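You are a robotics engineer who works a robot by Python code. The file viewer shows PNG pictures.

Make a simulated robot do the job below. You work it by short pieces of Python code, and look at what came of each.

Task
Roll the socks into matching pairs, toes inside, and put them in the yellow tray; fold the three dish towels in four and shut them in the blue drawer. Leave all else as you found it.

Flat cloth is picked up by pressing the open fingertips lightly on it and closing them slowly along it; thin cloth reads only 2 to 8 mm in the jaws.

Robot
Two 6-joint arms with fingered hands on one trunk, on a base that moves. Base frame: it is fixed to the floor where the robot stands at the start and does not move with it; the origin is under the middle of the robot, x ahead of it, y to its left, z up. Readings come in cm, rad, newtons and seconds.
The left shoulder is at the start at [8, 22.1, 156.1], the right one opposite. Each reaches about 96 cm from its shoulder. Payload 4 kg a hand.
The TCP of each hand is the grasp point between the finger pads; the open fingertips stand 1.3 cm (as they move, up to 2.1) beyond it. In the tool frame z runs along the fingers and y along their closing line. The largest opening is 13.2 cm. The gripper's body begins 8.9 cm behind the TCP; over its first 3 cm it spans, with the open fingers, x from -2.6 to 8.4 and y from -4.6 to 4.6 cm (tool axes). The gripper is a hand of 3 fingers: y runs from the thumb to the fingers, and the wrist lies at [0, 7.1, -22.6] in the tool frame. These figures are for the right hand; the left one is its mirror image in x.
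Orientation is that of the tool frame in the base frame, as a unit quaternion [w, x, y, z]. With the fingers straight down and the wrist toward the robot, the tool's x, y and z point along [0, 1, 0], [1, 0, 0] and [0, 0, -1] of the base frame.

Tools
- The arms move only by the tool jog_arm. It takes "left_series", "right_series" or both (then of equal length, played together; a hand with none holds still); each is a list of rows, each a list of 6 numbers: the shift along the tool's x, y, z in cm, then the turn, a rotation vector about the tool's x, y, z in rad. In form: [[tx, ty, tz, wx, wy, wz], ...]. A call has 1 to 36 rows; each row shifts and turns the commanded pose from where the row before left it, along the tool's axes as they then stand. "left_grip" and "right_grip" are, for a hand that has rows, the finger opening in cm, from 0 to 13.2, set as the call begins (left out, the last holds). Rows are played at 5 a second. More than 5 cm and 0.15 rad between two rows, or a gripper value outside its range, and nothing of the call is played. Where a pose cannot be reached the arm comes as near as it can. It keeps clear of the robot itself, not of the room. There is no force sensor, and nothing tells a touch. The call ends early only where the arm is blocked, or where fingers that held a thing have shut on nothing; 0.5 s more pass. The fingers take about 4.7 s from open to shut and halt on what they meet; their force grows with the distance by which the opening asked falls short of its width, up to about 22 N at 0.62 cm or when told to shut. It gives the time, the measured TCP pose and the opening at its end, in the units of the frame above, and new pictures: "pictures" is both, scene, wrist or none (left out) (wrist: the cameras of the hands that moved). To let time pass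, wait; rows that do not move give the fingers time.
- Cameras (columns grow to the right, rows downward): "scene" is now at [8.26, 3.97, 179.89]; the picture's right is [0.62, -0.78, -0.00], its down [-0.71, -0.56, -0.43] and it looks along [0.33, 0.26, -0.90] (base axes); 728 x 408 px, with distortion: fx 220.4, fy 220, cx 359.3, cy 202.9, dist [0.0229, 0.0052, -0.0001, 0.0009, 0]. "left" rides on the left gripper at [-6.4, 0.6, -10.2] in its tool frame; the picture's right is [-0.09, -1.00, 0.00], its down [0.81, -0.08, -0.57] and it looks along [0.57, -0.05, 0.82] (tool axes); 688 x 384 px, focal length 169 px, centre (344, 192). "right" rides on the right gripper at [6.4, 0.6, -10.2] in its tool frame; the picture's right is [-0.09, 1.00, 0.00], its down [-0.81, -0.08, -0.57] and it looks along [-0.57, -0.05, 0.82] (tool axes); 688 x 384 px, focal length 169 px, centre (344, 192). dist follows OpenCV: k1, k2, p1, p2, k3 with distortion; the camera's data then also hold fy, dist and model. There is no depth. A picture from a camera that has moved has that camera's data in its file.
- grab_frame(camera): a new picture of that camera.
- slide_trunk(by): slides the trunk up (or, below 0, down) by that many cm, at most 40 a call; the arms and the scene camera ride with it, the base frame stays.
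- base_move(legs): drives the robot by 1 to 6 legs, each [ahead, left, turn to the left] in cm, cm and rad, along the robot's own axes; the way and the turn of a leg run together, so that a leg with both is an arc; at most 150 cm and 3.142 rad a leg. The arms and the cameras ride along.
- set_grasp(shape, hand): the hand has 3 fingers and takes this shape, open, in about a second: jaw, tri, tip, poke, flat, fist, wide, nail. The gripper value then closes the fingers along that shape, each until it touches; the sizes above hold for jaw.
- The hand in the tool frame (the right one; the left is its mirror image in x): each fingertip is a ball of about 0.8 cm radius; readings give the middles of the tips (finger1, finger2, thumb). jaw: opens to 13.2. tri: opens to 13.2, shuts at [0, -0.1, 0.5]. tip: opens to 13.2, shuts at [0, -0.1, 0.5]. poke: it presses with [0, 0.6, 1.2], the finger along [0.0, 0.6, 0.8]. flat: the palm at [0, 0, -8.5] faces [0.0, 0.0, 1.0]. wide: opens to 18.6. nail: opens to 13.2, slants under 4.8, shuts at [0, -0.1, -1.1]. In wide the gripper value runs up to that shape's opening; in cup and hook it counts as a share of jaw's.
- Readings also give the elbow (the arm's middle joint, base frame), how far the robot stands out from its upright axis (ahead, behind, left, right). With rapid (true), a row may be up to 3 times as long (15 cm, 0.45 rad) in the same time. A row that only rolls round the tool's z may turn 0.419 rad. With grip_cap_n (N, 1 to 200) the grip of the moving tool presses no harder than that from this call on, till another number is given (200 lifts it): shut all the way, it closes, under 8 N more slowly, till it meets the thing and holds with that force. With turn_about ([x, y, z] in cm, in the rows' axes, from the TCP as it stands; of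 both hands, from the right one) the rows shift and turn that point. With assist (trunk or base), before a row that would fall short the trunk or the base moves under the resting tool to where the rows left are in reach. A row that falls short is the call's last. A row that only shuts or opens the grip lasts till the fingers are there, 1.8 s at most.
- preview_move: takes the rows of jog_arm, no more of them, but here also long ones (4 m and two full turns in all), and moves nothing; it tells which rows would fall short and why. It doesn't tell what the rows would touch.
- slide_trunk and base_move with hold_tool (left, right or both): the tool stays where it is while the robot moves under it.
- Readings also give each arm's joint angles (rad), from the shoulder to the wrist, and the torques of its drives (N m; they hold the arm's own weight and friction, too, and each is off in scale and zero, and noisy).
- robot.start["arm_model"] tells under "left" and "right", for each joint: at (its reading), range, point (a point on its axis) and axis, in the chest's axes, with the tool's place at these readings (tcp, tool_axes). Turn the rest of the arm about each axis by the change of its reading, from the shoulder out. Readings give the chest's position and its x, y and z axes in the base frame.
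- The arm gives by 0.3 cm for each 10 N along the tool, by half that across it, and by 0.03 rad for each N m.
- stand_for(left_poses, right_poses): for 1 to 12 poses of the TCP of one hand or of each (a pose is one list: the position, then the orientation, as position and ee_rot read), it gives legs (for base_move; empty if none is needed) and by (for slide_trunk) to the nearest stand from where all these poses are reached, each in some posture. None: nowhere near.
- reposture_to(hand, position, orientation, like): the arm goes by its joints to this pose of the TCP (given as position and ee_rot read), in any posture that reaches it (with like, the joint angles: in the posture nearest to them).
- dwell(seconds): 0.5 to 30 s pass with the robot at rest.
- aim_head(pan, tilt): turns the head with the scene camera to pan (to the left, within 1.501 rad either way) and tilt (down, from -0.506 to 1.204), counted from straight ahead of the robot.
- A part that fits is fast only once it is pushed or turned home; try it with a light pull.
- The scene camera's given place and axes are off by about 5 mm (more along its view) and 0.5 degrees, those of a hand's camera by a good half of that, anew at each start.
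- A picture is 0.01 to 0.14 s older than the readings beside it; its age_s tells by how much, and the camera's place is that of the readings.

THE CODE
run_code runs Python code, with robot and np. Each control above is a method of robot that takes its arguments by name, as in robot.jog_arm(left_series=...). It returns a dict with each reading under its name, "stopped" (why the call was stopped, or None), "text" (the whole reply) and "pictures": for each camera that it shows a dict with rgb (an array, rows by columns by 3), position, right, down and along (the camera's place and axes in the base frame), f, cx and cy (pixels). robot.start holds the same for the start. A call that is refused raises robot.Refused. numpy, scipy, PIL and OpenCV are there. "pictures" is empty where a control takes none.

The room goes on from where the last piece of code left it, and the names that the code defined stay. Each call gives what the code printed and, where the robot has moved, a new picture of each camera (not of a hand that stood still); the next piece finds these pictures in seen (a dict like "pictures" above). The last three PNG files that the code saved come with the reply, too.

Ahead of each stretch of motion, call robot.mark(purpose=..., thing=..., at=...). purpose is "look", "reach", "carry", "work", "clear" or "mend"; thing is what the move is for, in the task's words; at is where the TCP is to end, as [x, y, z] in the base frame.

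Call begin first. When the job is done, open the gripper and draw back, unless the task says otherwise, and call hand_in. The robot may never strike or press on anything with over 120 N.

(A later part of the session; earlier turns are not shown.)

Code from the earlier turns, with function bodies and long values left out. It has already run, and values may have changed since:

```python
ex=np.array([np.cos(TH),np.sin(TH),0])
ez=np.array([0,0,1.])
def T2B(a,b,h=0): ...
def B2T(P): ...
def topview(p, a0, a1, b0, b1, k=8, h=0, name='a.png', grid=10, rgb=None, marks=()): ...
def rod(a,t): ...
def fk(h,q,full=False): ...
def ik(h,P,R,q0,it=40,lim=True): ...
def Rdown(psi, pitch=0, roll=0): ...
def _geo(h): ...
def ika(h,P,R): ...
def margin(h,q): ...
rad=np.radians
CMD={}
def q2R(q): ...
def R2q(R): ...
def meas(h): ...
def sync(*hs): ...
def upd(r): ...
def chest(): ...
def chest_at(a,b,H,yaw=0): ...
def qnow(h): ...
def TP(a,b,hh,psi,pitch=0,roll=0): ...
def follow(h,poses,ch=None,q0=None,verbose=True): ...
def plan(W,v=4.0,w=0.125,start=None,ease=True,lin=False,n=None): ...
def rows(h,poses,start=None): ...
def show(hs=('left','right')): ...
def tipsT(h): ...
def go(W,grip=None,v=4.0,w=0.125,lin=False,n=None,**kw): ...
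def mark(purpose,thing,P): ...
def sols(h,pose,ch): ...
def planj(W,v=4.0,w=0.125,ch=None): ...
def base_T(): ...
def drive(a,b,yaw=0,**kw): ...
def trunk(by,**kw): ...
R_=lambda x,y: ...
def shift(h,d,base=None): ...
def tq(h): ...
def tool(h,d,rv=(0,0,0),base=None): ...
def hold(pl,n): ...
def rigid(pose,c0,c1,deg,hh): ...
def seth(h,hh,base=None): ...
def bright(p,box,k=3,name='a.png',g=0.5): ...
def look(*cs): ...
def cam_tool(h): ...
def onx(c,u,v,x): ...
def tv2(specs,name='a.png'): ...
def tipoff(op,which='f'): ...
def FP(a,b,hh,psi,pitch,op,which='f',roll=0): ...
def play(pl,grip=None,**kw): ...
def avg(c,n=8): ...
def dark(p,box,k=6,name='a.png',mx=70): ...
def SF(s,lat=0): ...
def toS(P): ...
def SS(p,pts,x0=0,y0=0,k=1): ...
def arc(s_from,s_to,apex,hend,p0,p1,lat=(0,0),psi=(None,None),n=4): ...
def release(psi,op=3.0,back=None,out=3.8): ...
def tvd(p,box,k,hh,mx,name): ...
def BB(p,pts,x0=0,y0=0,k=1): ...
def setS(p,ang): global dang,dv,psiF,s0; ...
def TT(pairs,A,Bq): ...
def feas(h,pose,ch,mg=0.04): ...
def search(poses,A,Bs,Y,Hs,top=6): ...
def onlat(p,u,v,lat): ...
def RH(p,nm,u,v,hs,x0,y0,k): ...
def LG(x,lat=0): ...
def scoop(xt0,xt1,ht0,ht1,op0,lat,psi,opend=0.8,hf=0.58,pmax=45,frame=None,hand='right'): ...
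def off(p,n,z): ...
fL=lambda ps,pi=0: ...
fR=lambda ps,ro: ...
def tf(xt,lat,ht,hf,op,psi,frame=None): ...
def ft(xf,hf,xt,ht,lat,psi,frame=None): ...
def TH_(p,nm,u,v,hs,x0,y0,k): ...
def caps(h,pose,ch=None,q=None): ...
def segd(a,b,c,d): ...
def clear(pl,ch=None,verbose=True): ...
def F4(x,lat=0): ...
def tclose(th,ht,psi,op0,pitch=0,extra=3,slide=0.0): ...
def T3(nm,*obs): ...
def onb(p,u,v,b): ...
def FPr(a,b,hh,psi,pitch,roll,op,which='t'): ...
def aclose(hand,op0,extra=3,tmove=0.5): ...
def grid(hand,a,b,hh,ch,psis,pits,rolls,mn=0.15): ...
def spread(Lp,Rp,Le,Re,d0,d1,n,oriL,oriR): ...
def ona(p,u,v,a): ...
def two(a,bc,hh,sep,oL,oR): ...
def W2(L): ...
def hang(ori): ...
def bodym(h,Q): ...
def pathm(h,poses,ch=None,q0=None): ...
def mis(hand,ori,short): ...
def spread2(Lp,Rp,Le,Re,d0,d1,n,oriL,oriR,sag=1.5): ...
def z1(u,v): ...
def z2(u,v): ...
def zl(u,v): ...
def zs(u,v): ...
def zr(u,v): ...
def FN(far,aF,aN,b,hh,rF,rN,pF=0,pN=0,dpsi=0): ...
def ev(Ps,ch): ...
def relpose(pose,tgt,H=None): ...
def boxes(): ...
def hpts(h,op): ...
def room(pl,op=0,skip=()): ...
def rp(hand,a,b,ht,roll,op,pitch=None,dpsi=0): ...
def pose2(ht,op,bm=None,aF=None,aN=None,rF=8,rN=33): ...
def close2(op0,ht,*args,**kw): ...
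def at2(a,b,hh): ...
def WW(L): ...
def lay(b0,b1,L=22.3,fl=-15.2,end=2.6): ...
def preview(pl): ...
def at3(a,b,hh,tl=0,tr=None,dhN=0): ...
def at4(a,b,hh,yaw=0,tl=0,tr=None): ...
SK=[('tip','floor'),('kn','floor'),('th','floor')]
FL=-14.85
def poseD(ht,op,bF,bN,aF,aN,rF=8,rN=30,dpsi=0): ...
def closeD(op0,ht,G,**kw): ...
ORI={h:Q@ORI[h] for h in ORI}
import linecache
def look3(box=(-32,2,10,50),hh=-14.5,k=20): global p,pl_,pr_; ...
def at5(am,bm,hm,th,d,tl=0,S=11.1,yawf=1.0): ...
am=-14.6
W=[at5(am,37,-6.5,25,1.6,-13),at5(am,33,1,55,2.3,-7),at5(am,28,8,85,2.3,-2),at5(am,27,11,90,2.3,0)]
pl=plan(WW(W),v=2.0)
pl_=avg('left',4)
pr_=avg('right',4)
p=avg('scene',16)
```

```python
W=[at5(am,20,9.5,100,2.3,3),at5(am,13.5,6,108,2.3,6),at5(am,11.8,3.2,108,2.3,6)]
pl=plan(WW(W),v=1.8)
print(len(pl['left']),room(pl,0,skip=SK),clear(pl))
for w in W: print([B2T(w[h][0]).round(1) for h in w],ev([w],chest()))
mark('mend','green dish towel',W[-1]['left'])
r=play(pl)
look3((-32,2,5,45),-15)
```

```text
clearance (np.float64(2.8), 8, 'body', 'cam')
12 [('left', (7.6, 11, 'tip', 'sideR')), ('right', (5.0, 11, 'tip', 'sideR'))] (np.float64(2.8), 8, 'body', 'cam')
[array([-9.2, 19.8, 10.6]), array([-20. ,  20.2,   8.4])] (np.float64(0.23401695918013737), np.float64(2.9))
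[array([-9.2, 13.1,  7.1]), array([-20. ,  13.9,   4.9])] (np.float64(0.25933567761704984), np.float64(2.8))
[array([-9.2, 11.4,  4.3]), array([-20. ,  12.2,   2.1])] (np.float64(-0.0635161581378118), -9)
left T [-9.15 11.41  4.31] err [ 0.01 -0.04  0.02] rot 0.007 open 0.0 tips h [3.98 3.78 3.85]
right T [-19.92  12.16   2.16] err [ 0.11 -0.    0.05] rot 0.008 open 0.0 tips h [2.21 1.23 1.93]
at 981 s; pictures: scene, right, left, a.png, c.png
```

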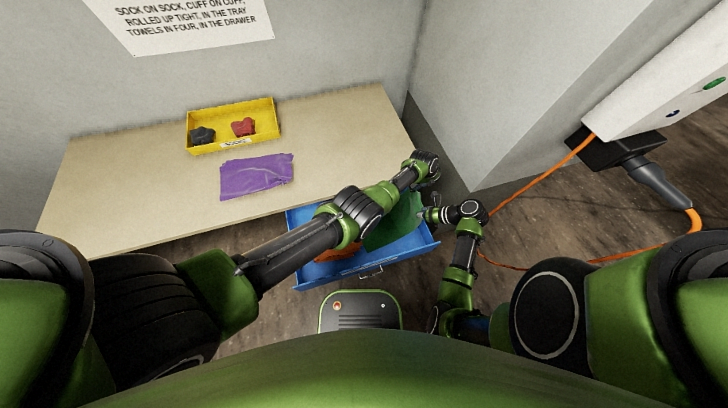

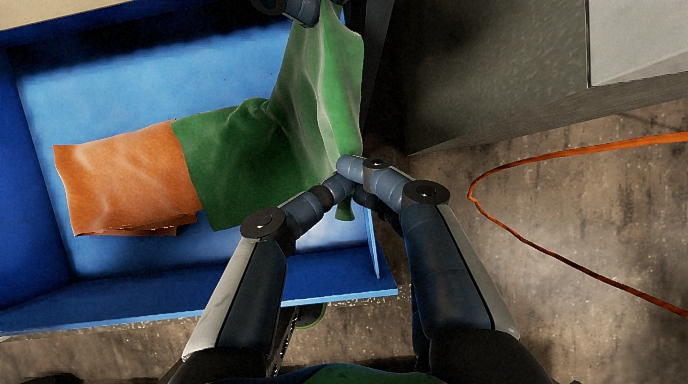

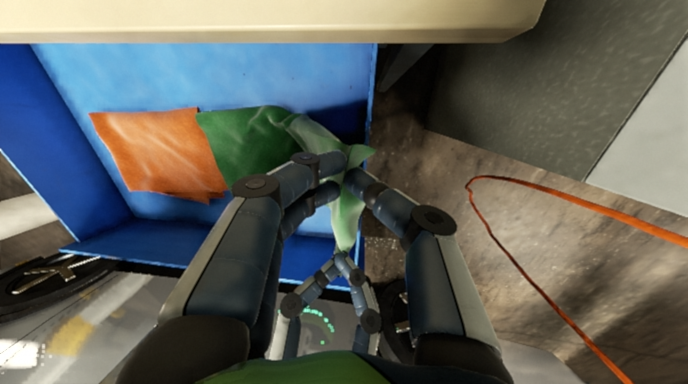

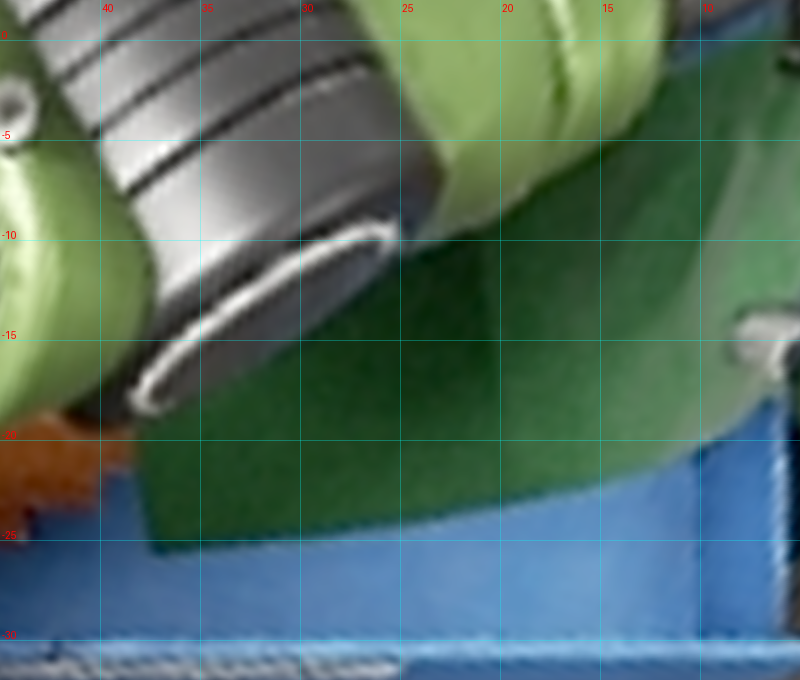

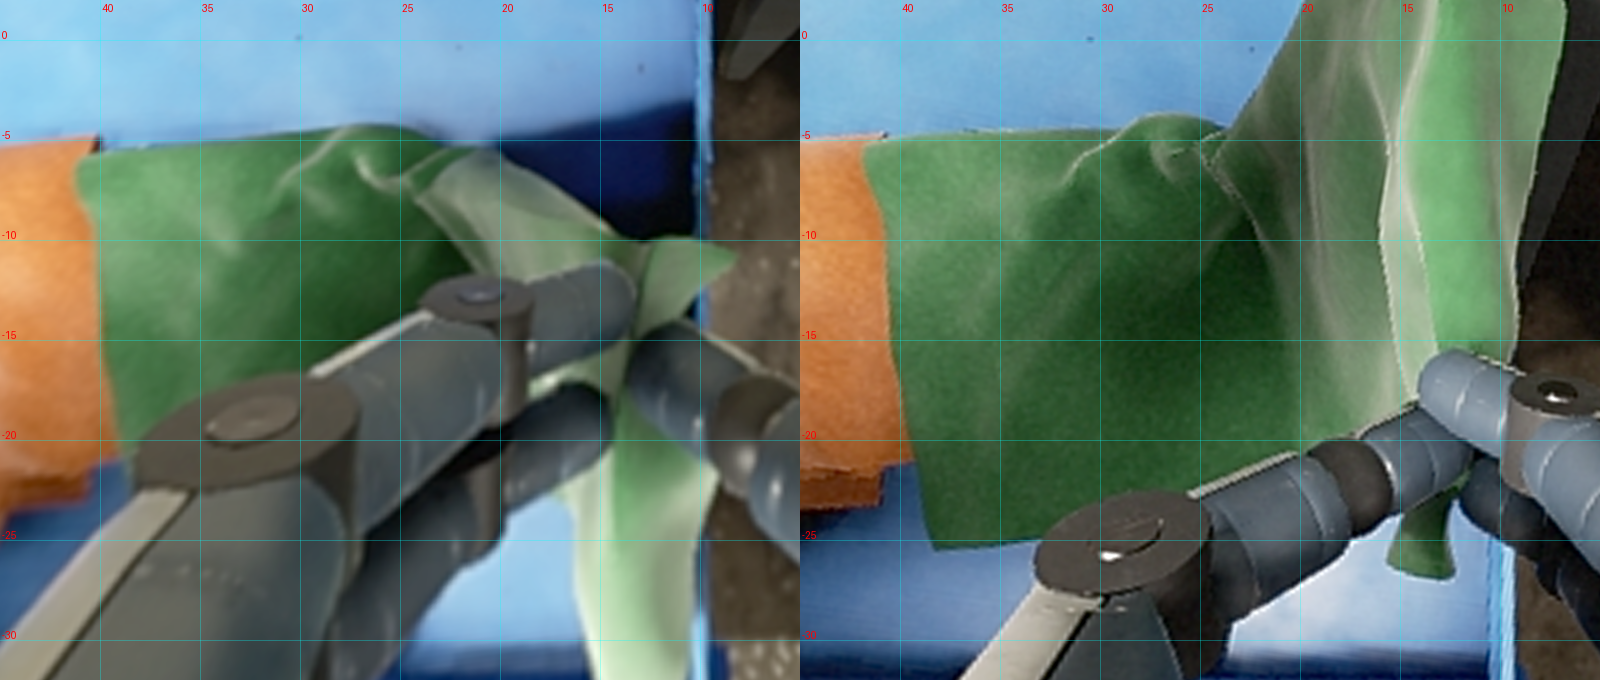

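```python
pr_=avg('right',10);pl_=avg('left',10)
bright(pr_,(160,0,400,250),5,'a.png',0.7)
bright(pl_,(180,80,400,280),5,'b.png',0.7)
```

```text
at 981 s; pictures: a.png, b.png
```

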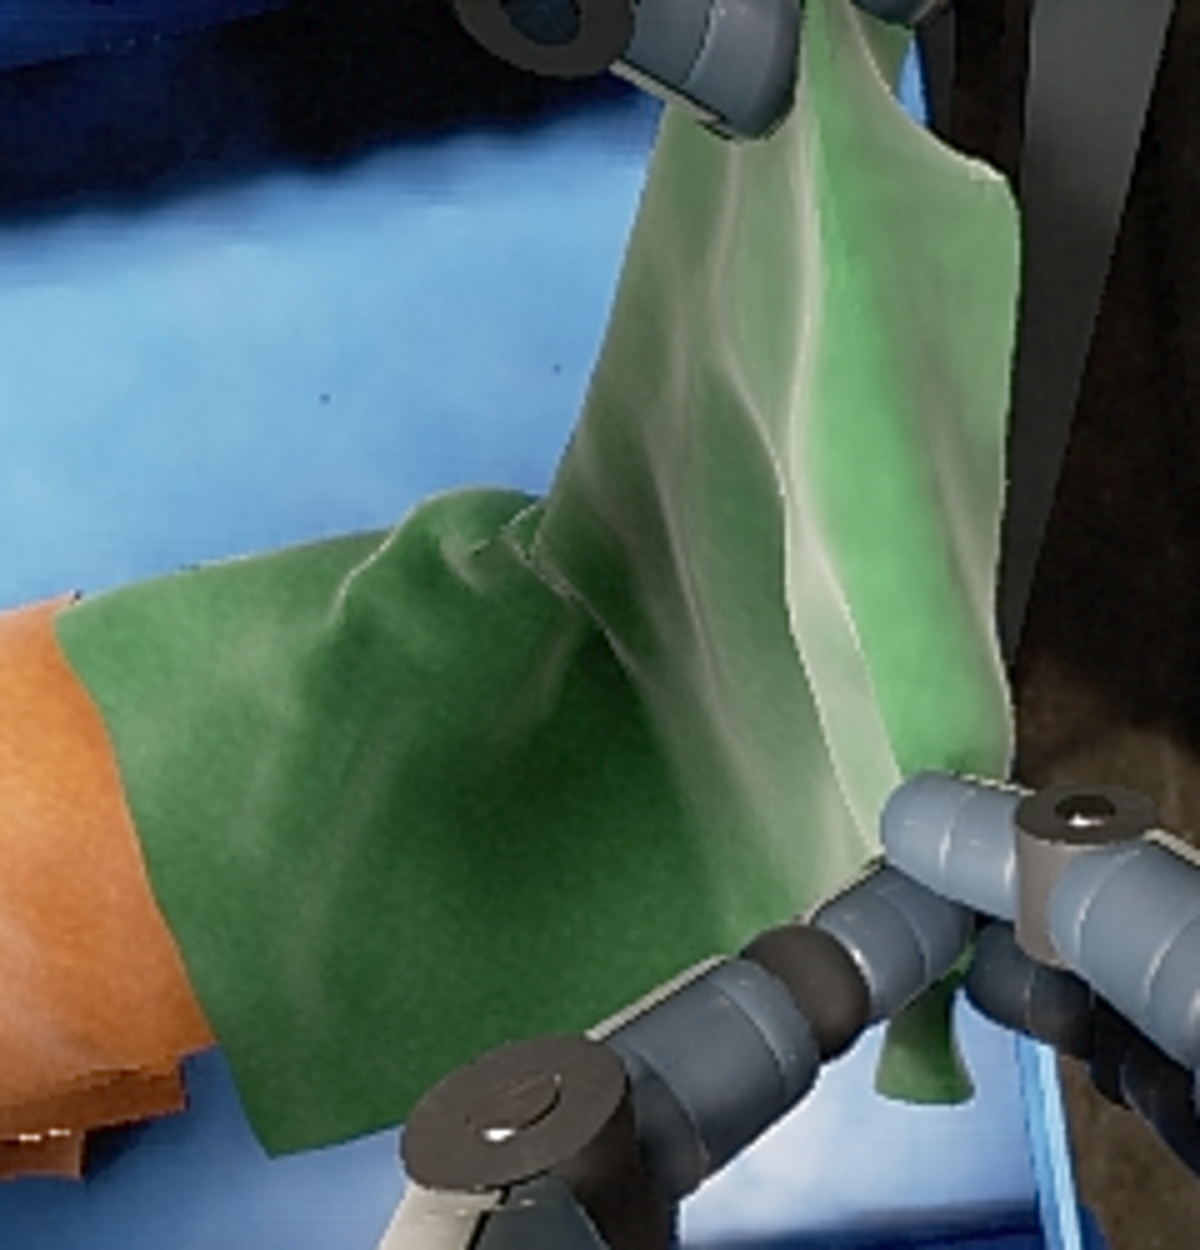

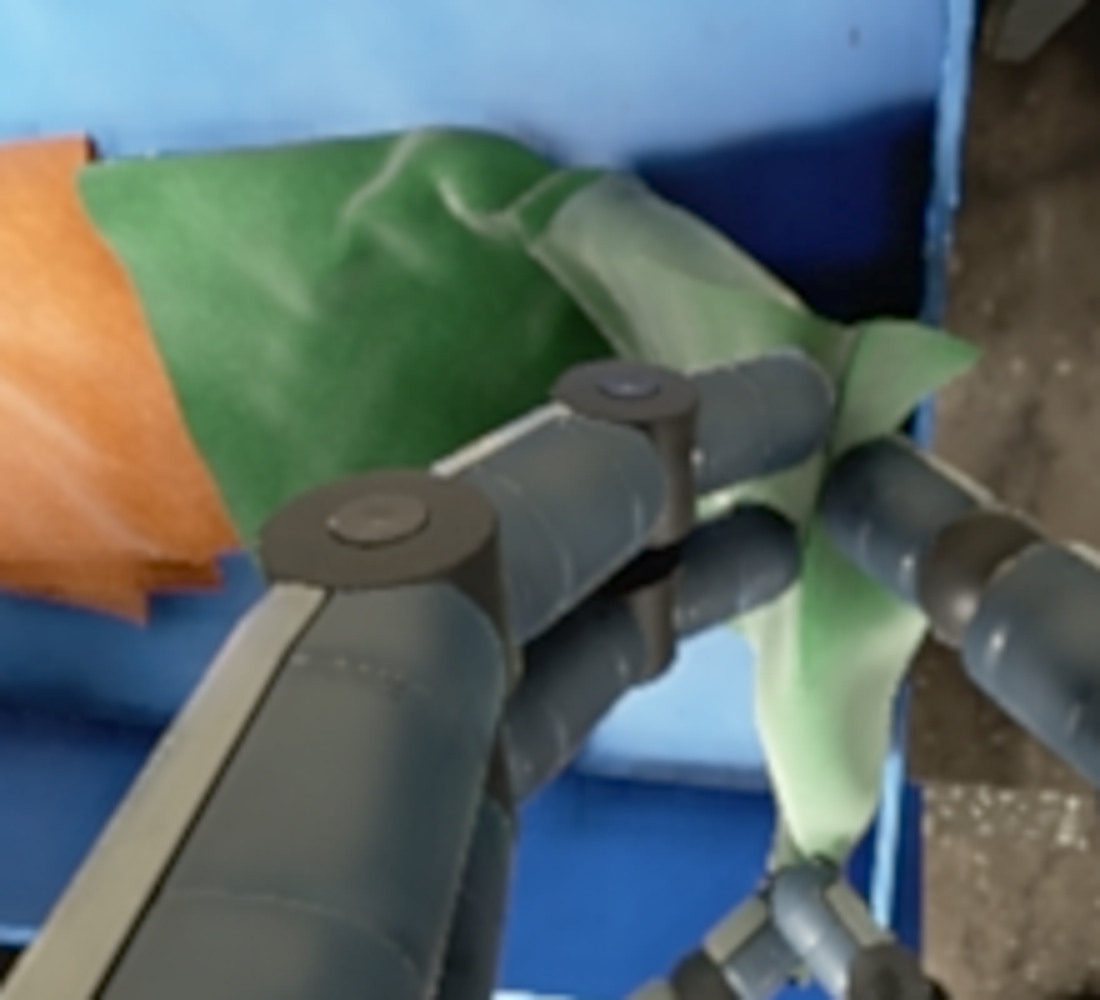

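```python
W=[at5(am,18.9,3.9,90,2.4,2),at5(am,26.5,1.9,65,2.5,-4),at5(am,32.2,-2.6,42,2.6,-10),at5(am,35.2,-7.5,22,2.7,-14)]
pl=plan(WW(W),v=1.8)
print(len(pl['left']),room(pl,0,skip=SK),clear(pl))
for w in W: print([B2T(w[h][0]).round(1) for h in w],ev([w],chest()))
mark('mend','green dish towel',W[-1]['left'])
r=play(pl)
look3((-32,2,10,50),-14.5)
bright(pr_,(260,0,520,280),4,'b.png',0.8)
```

```text
clearance (np.float64(2.8), 0, 'body', 'cam')
18 [('left', (4.4, 17, 'cam', 'top')), ('right', (3.6, 17, 'body', 'panel'))] (np.float64(2.8), 0, 'body', 'cam')
[array([-9.2, 18.9,  5.1]), array([-20. ,  18.9,   2.7])] (np.float64(0.22837644300921234), np.float64(2.8))
[array([-9.2, 27. ,  3. ]), array([-20. ,  26. ,   0.8])] (np.float64(0.3682173897044215), np.float64(2.9))
[array([-9.2, 33.2, -1.7]), array([-20. ,  31.2,  -3.5])] (np.float64(0.5382924308375575), np.float64(2.9))
[array([-9.2, 36.5, -7. ]), array([-20. ,  33.9,  -8. ])] (np.float64(0.40760695901439703), np.float64(2.9))
left T [-9.14 36.37 -6.94] err [ 0.07 -0.09  0.05] rot 0.008 open 0.0 tips h [-7.46 -7.72 -7.1 ]
right T [-19.8   34.03  -7.99] err [0.19 0.06 0.02] rot 0.008 open 0.0 tips h [-7.76 -8.4  -8.18]
at 986 s; pictures: scene, right, left, a.png, c.png, b.png
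```

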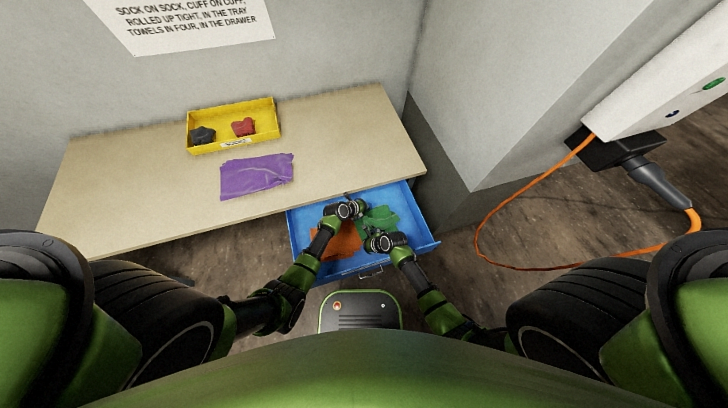

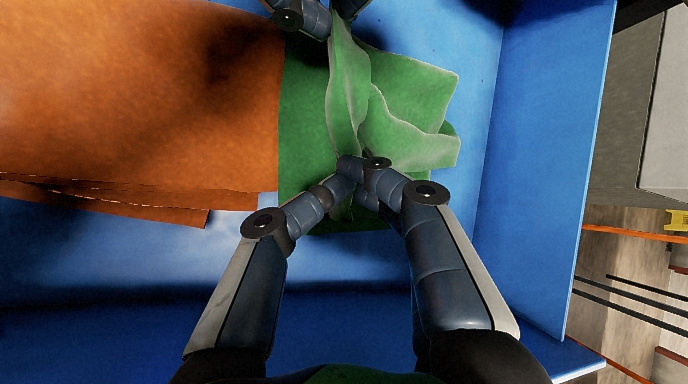

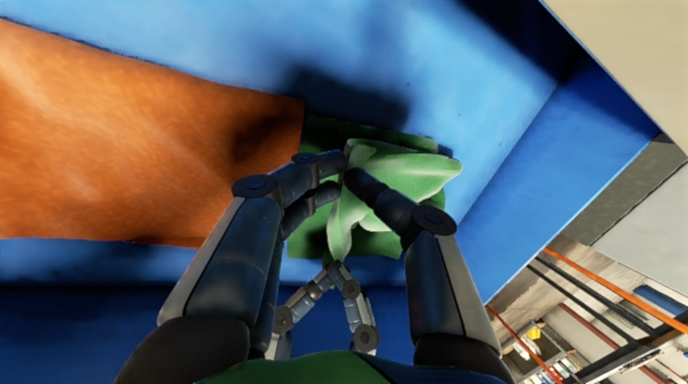

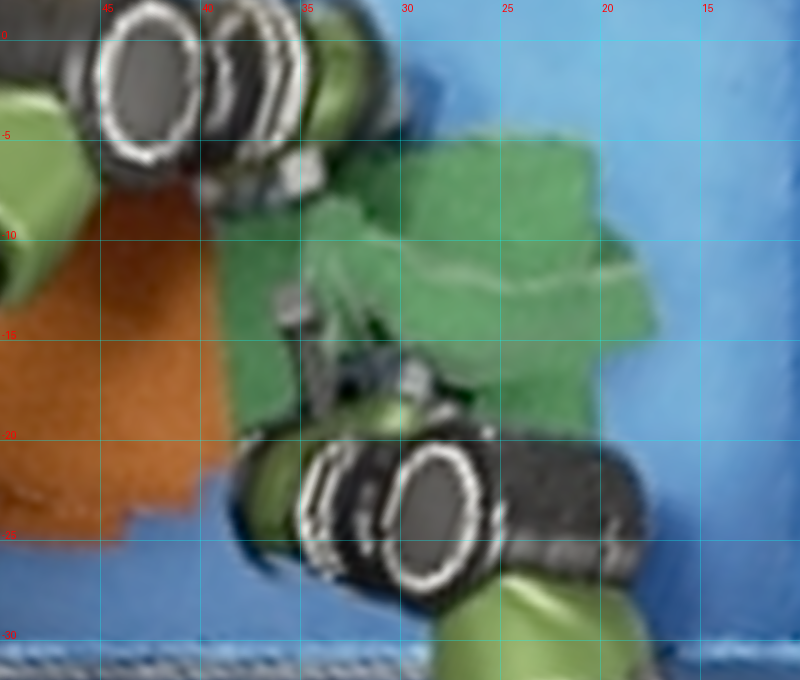

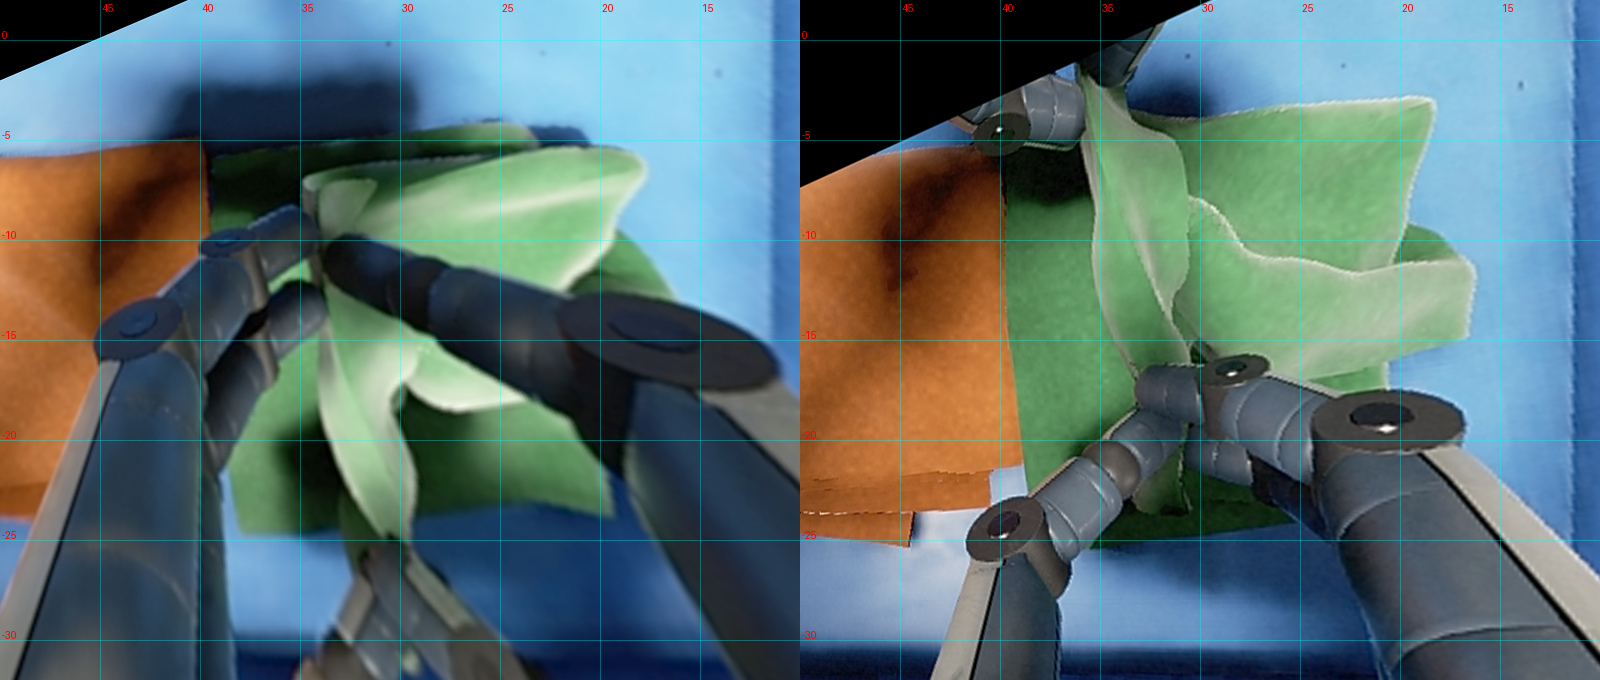

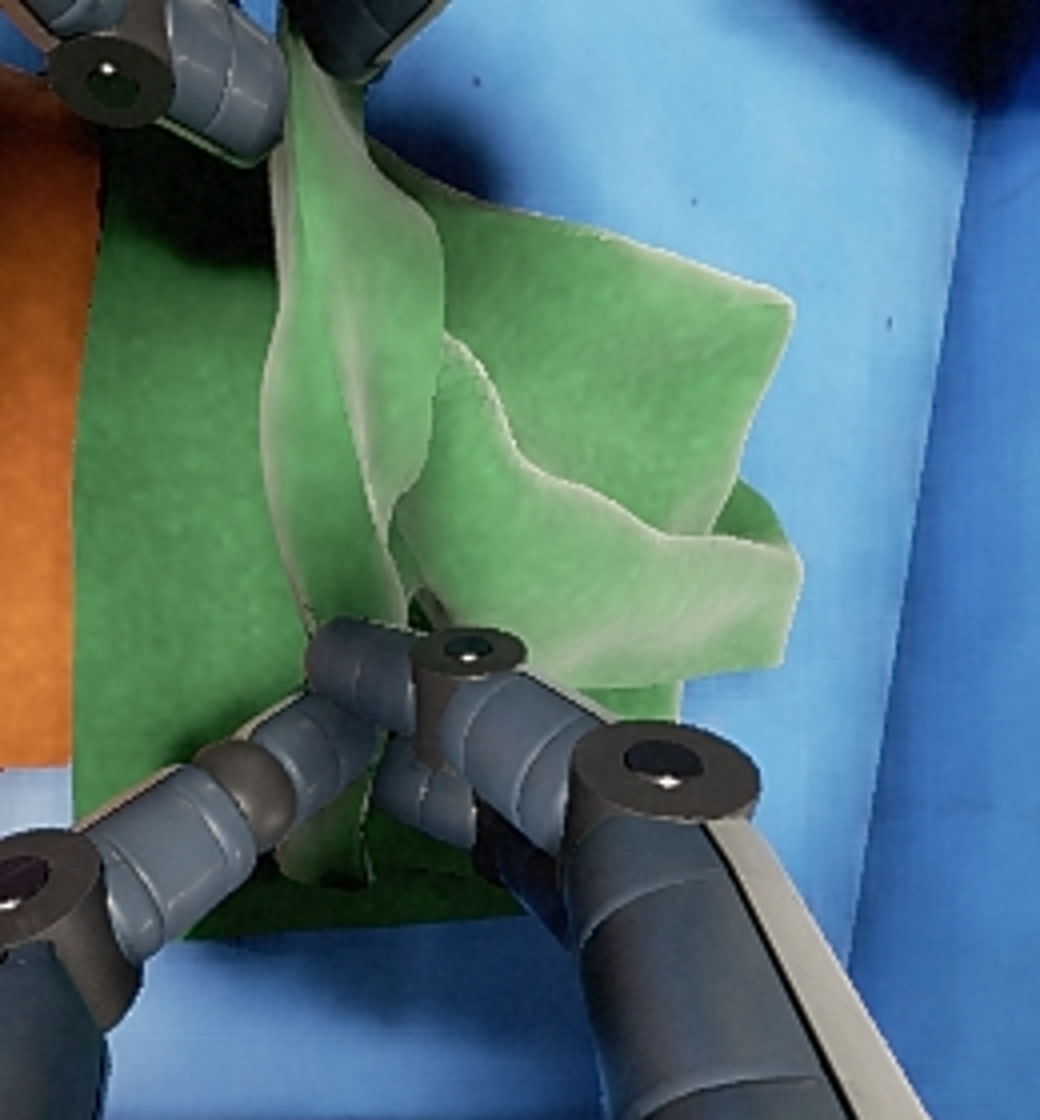

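```python
E=at5(am+0.1,36.4,-12.2,0,2.2,-14)
pl=plan(WW([at5(am+0.05,36.1,-9.8,10,2.5,-14),E]),v=1.2)
print(len(pl['left']),room(pl,0,skip=SK),clear(pl))
print(room(WW([E]),2.6,skip=SK))
U=[at5(am+0.1,37.0,-10.2,0,2.2,-13),at5(am+0.3,39,-4,0,1.5,-8),at5(am,42,4,0,0,0)]
pu=plan(WW(U),v=[1.2,2.5,3],start=E)
print(len(pu['left']),room(pu,2.6,skip=SK),clear(pu),ev(U,chest()))
```

```text
clearance (np.float64(2.8), 5, 'body', 'cam')
6 [('left', (2.8, 5, 'cam', 'top')), ('right', (0.7, 5, 'body', 'panel'))] (np.float64(2.8), 5, 'body', 'cam')
[('left', (2.8, 0, 'cam', 'top')), ('right', (0.7, 0, 'body', 'panel'))]
clearance (np.float64(2.7), 6, 'body', 'cam')
9 [('left', (2.8, 0, 'cam', 'top')), ('right', (0.9, 0, 'body', 'panel'))] (np.float64(2.7), 6, 'body', 'cam') (np.float64(0.3945699207241202), np.float64(2.8))
at 986 s; pictures: none, as the robot has not moved
```

```python
E=at5(am+0.4,36.4,-12.2,0,2.2,-14)
pl=plan(WW([at5(am+0.2,36.1,-9.8,10,2.5,-14),E]),v=1.2)
mark('mend','green dish towel',E['left'])
r=play(pl)
U=[at5(am+0.4,37.0,-10.2,0,2.2,-13),at5(am+0.4,39,-4,0,1.5,-8),at5(am,42,4,0,0,0)]
pu=plan(WW(U),v=[1.0,2.5,3],start=E)
pu={h:[E[h]]*5+pu[h] for h in pu}
mark('clear','green dish towel',U[-1]['left'])
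r=play(pu,{'left':2.6,'right':2.6})
look3((-32,2,10,50),-14.5)
bright(pr_,(300,40,520,260),5,'b.png',0.8)
```

```text
left T [ -8.65  37.47 -12.18] err [ 0.11 -0.04  0.02] rot 0.007 open 0.0 tips h [-12.7  -12.97 -12.34]
right T [-19.38  35.37 -12.16] err [0.27 0.04 0.04] rot 0.006 open 0.0 tips h [-11.94 -12.56 -12.35]
left T [-8.99 41.95  3.97] err [ 0.05 -0.06 -0.03] rot 0.006 open 2.52 tips h [3.58 3.37 3.54]
right T [-20.    42.11   4.04] err [0.16 0.09 0.04] rot 0.006 open 2.52 tips h [4.35 3.23 3.5 ]
at 992 s; pictures: scene, right, left, a.png, c.png, b.png
```

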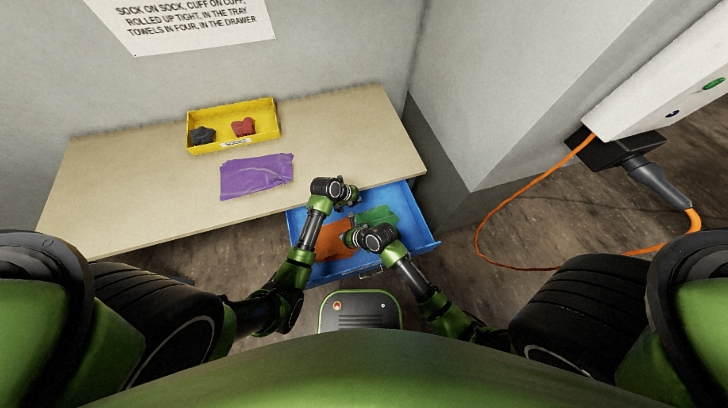

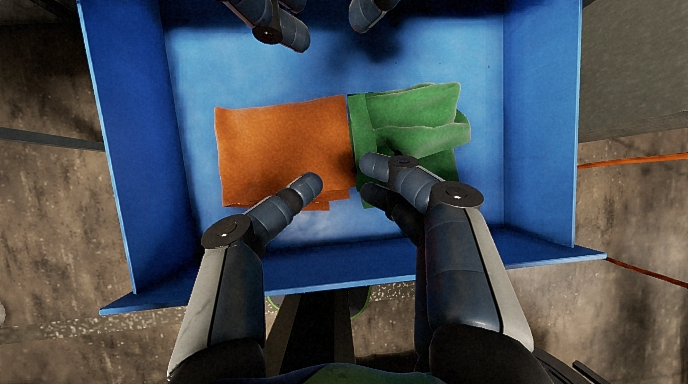

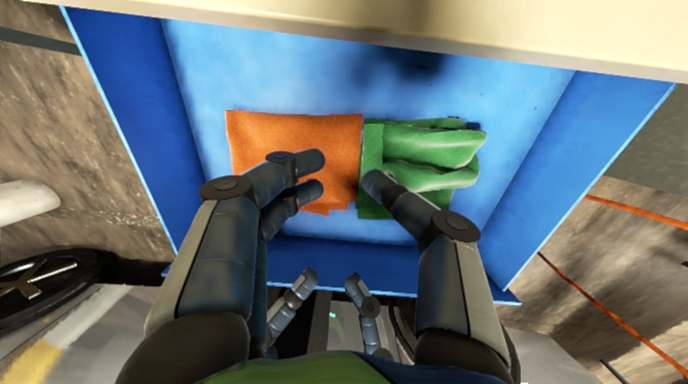

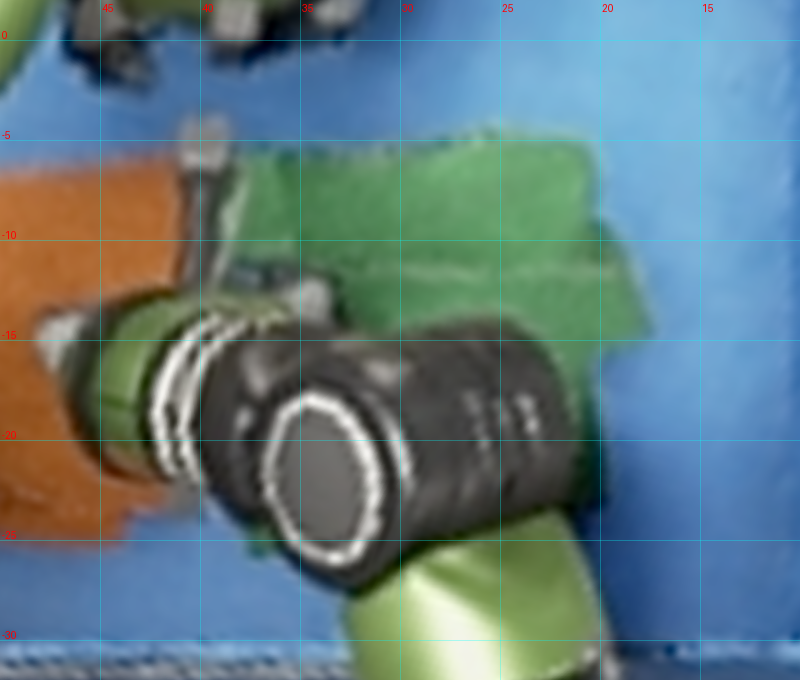

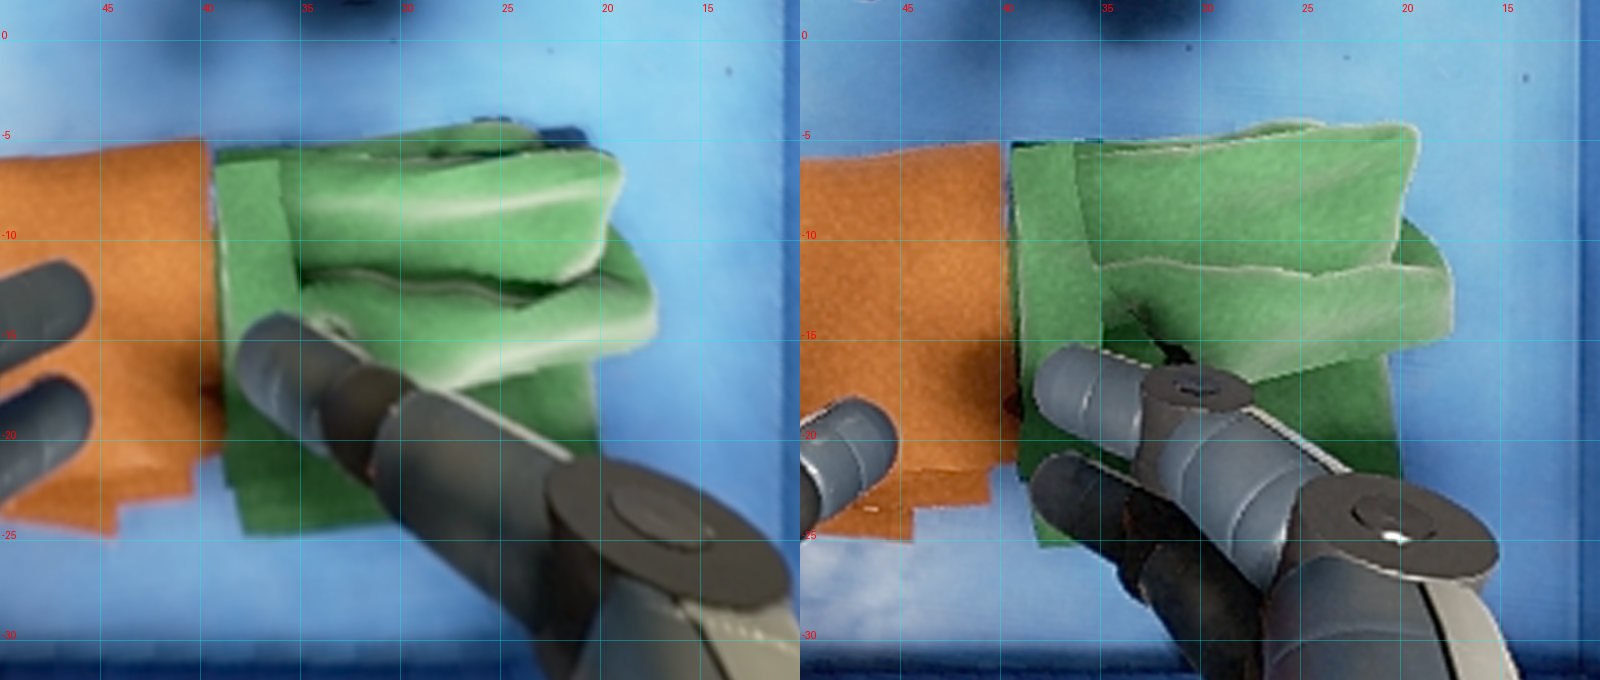

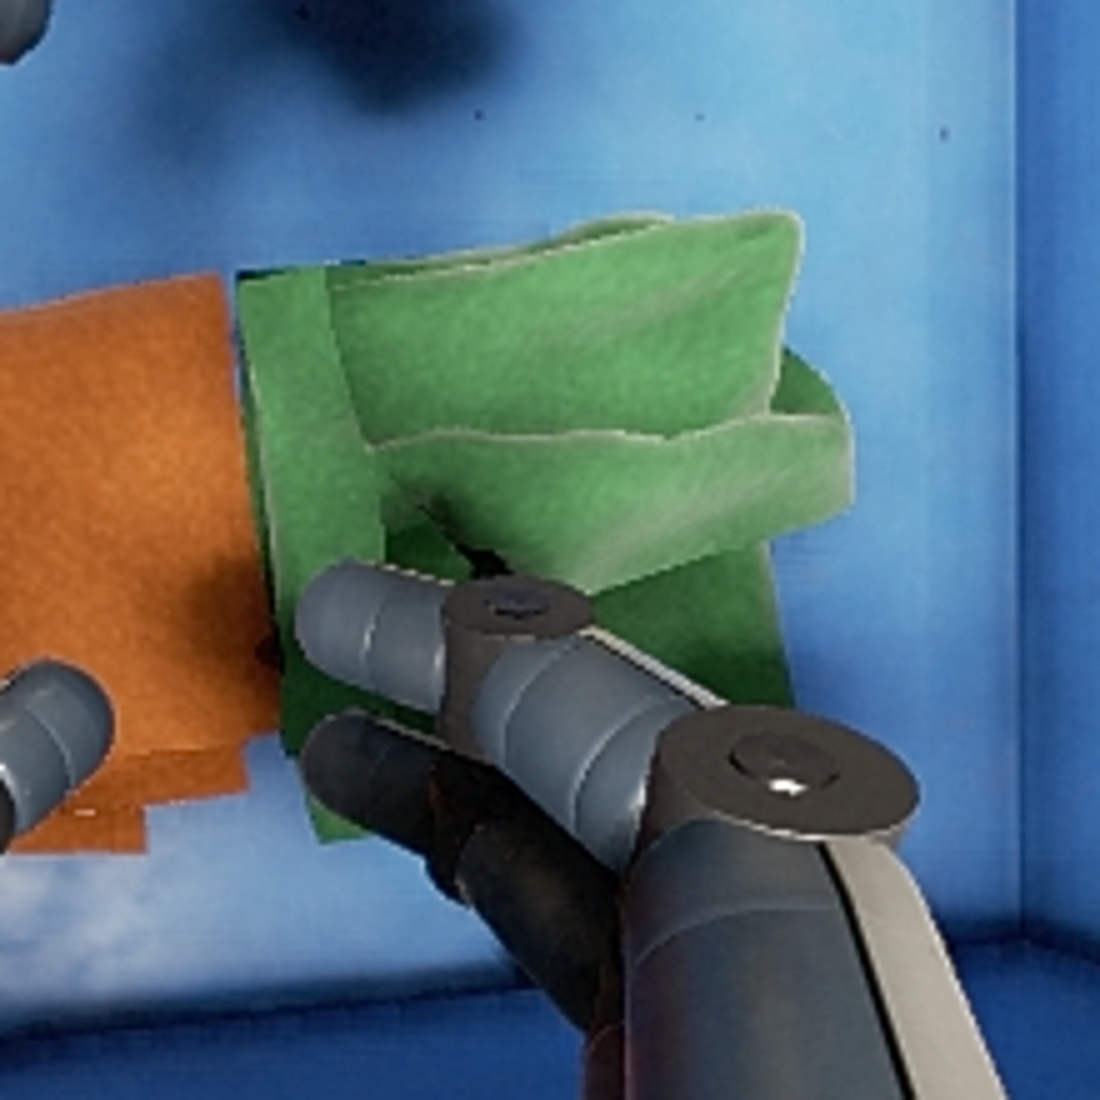

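```python
pl_=avg('left',16);pr_=avg('right',16)
bright(pl_,(350,105,500,225),8,'a.png',0.7)
bright(pr_,(340,75,480,215),8,'b.png',0.6)
print(B2T(np.array(pl_['position'])),B2T(np.array(pr_['position'])))
```

```text
[-4.13 42.14 14.96] [-19.54  42.68  16.08]
at 992 s; pictures: a.png, b.png
```

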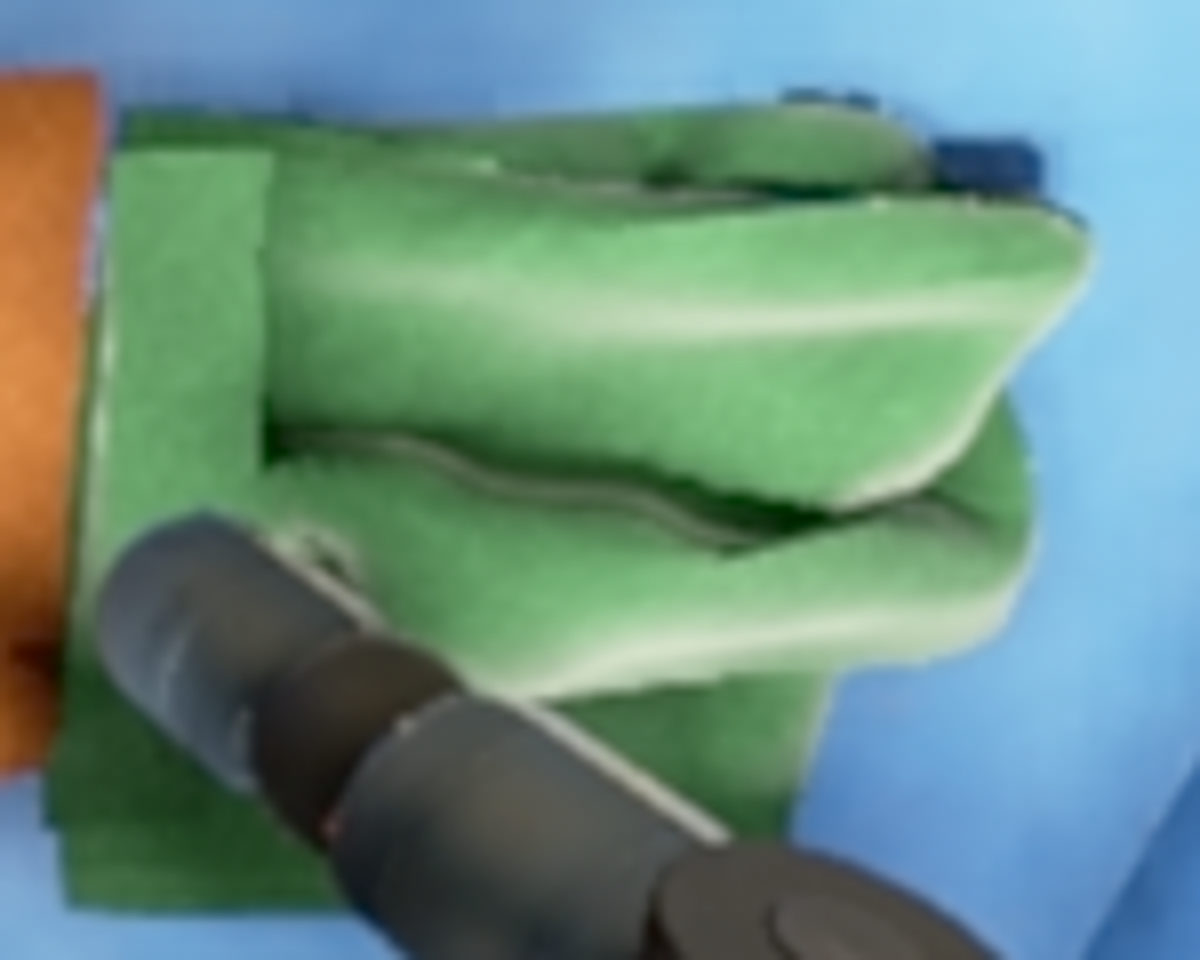

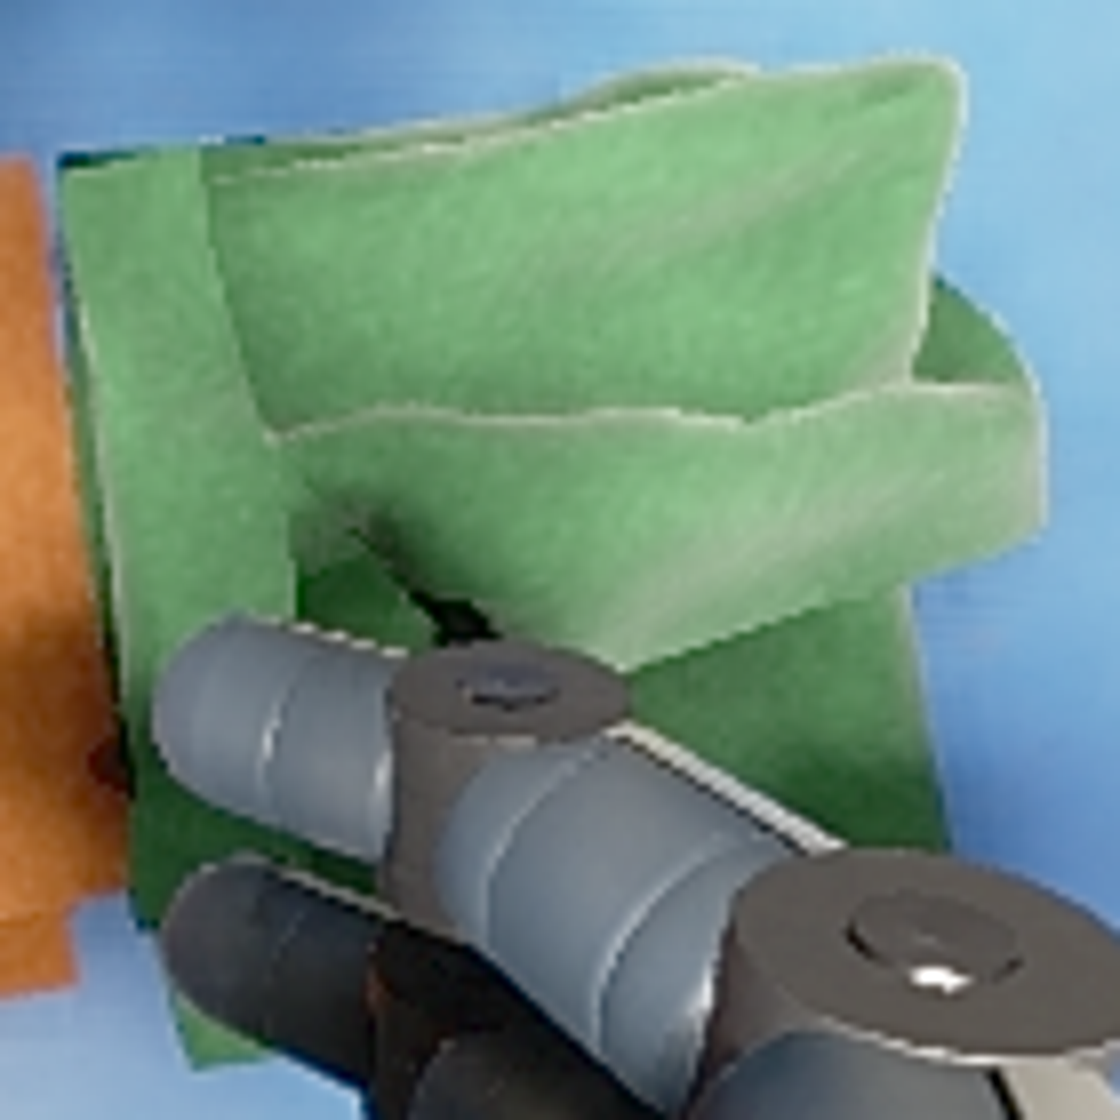

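```python
import time
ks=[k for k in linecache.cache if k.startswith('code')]
ks=sorted(ks,key=lambda k:int(k[4:]) if k[4:].isdigit() else -1);print(len(ks),ks[-3:])
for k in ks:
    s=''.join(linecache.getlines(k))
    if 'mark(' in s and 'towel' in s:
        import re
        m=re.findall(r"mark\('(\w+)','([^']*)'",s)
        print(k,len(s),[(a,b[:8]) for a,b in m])
```

```text
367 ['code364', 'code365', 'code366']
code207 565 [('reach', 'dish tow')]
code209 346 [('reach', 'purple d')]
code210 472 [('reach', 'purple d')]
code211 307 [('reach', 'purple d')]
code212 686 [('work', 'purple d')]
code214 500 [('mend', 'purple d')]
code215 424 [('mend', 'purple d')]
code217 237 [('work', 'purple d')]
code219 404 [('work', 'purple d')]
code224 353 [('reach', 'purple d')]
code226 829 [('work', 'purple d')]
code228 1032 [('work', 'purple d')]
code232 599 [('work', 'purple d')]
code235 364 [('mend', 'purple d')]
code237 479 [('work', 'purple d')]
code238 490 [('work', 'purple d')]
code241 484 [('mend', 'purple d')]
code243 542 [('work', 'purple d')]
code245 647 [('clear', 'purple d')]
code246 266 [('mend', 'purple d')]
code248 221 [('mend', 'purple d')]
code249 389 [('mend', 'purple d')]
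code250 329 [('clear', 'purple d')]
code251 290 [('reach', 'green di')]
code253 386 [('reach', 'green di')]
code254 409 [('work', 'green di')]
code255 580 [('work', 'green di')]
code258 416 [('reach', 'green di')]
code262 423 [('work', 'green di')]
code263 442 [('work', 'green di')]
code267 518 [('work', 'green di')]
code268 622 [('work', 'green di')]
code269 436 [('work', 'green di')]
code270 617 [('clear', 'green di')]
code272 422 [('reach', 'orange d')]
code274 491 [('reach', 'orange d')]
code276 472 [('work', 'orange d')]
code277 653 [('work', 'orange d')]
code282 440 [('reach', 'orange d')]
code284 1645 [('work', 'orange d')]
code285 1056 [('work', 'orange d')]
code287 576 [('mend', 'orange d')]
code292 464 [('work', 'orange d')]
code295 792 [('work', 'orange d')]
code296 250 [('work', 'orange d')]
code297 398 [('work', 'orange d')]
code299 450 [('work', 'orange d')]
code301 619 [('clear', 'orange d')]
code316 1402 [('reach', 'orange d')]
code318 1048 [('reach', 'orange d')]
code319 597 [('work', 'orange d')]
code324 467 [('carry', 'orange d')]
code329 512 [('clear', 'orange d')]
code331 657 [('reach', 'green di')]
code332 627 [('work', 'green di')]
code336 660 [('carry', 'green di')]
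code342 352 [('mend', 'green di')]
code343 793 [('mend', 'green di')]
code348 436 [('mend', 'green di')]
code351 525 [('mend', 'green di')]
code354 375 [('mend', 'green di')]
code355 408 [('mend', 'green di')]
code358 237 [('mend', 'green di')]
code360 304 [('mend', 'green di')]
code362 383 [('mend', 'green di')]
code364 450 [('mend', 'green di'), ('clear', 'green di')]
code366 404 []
at 992 s; pictures: none, as the robot has not moved
```

```python
ch=chest()
for dpsi in (0,-20,-35,20):
    for ro in (-8,0,8):
        P=rp('left',-24.2,35.6,FL+0.2,ro,2.3,dpsi=dpsi);Pu=(P[0]+ez*12,P[1])
        print(dpsi,ro,round(feas('left',P,ch),2),round(feas('left',Pu,ch),2),room({'left':[P]},2.3,skip=SK))
for P in [TP(-18,14,12,-90,15,25),TP(-18,12,16,-95,20,15),TP(-15,10,20,-100,26,8),TP(-20,10,22,-100,30,8)]:
    print(round(feas('right',P,ch),2))
```

```text
0 -8 0.6 0.36 [('left', (5.7, 0, 'tip', 'panel'))]
0 0 0.44 0.32 [('left', (4.1, 0, 'body', 'panel'))]
0 8 0.32 0.41 [('left', (2.2, 0, 'body', 'panel'))]
-20 -8 0.6 0.57 [('left', (5.4, 0, 'th', 'panel'))]
-20 0 0.61 0.3 [('left', (4.1, 0, 'body', 'panel'))]
-20 8 0.39 0.36 [('left', (2.2, 0, 'body', 'panel'))]
-35 -8 0.52 0.49 [('left', (4.3, 0, 'th', 'panel'))]
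-35 0 0.65 0.45 [('left', (3.8, 0, 'th', 'panel'))]
-35 8 0.5 0.29 [('left', (2.4, 0, 'body', 'panel'))]
20 -8 0.39 0.23 [('left', (4.4, 0, 'kn', 'panel'))]
20 0 0.28 0.15 [('left', (3.8, 0, 'kn', 'panel'))]
20 8 0.0 0.03 [('left', (2.4, 0, 'body', 'panel'))]
0.02
-0.09
-0.11
-0.19
at 992 s; pictures: none, as the robot has not moved
```

```python
PL=rp('left',-24.0,35.8,FL+9,0,2.3,dpsi=-10)
W={'left':[TP(-14,42,3,87,0,-5),PL],'right':[(T2B(-19,27,6),CMD['right'][1]),TP(-17,15,6,-90,5,28)]}
pl=plan(W,v=3.0);print(pathm('left',pl['left']),pathm('right',pl['right']),room(pl,2.6,skip=SK));c=clear(pl)
assert c[0]>1.5
mark('mend','green dish towel',rp('left',-24.0,35.8,FL+0.2,0,2.3,dpsi=-10))
r=play(pl,grip={'left':2.3,'right':4.5})
pl_=avg('left',8);pr_=avg('right',8);p=avg('scene',6)
tv2([(pl_,(-30,0,14,46),25,-14.7,0.6),(pr_,(-30,0,14,46),25,-14.7,0.6)],'c.png')
bright(pl_,(230,20,600,300),3,'a.png',0.6)
```

```text
(0.72, 2.6, 0.08) (0.23, 2.8, 0.11) [('left', (6.1, 10, 'th', 'panel')), ('right', (9.0, 10, 'tip', 'sideR'))]
clearance (np.float64(2.5), 0, 'body', 'cam')
left T [-23.94  35.77  -5.39] err [ 0.04 -0.08 -0.02] rot 0.003 open 2.37 tips h [-5.86 -5.93 -5.75]
right T [-16.96  15.06   6.08] err [0.05 0.06 0.08] rot 0.009 open 4.47 tips h [5.82 4.84 6.04]
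at 995 s; pictures: scene, right, left, c.png, a.png
```

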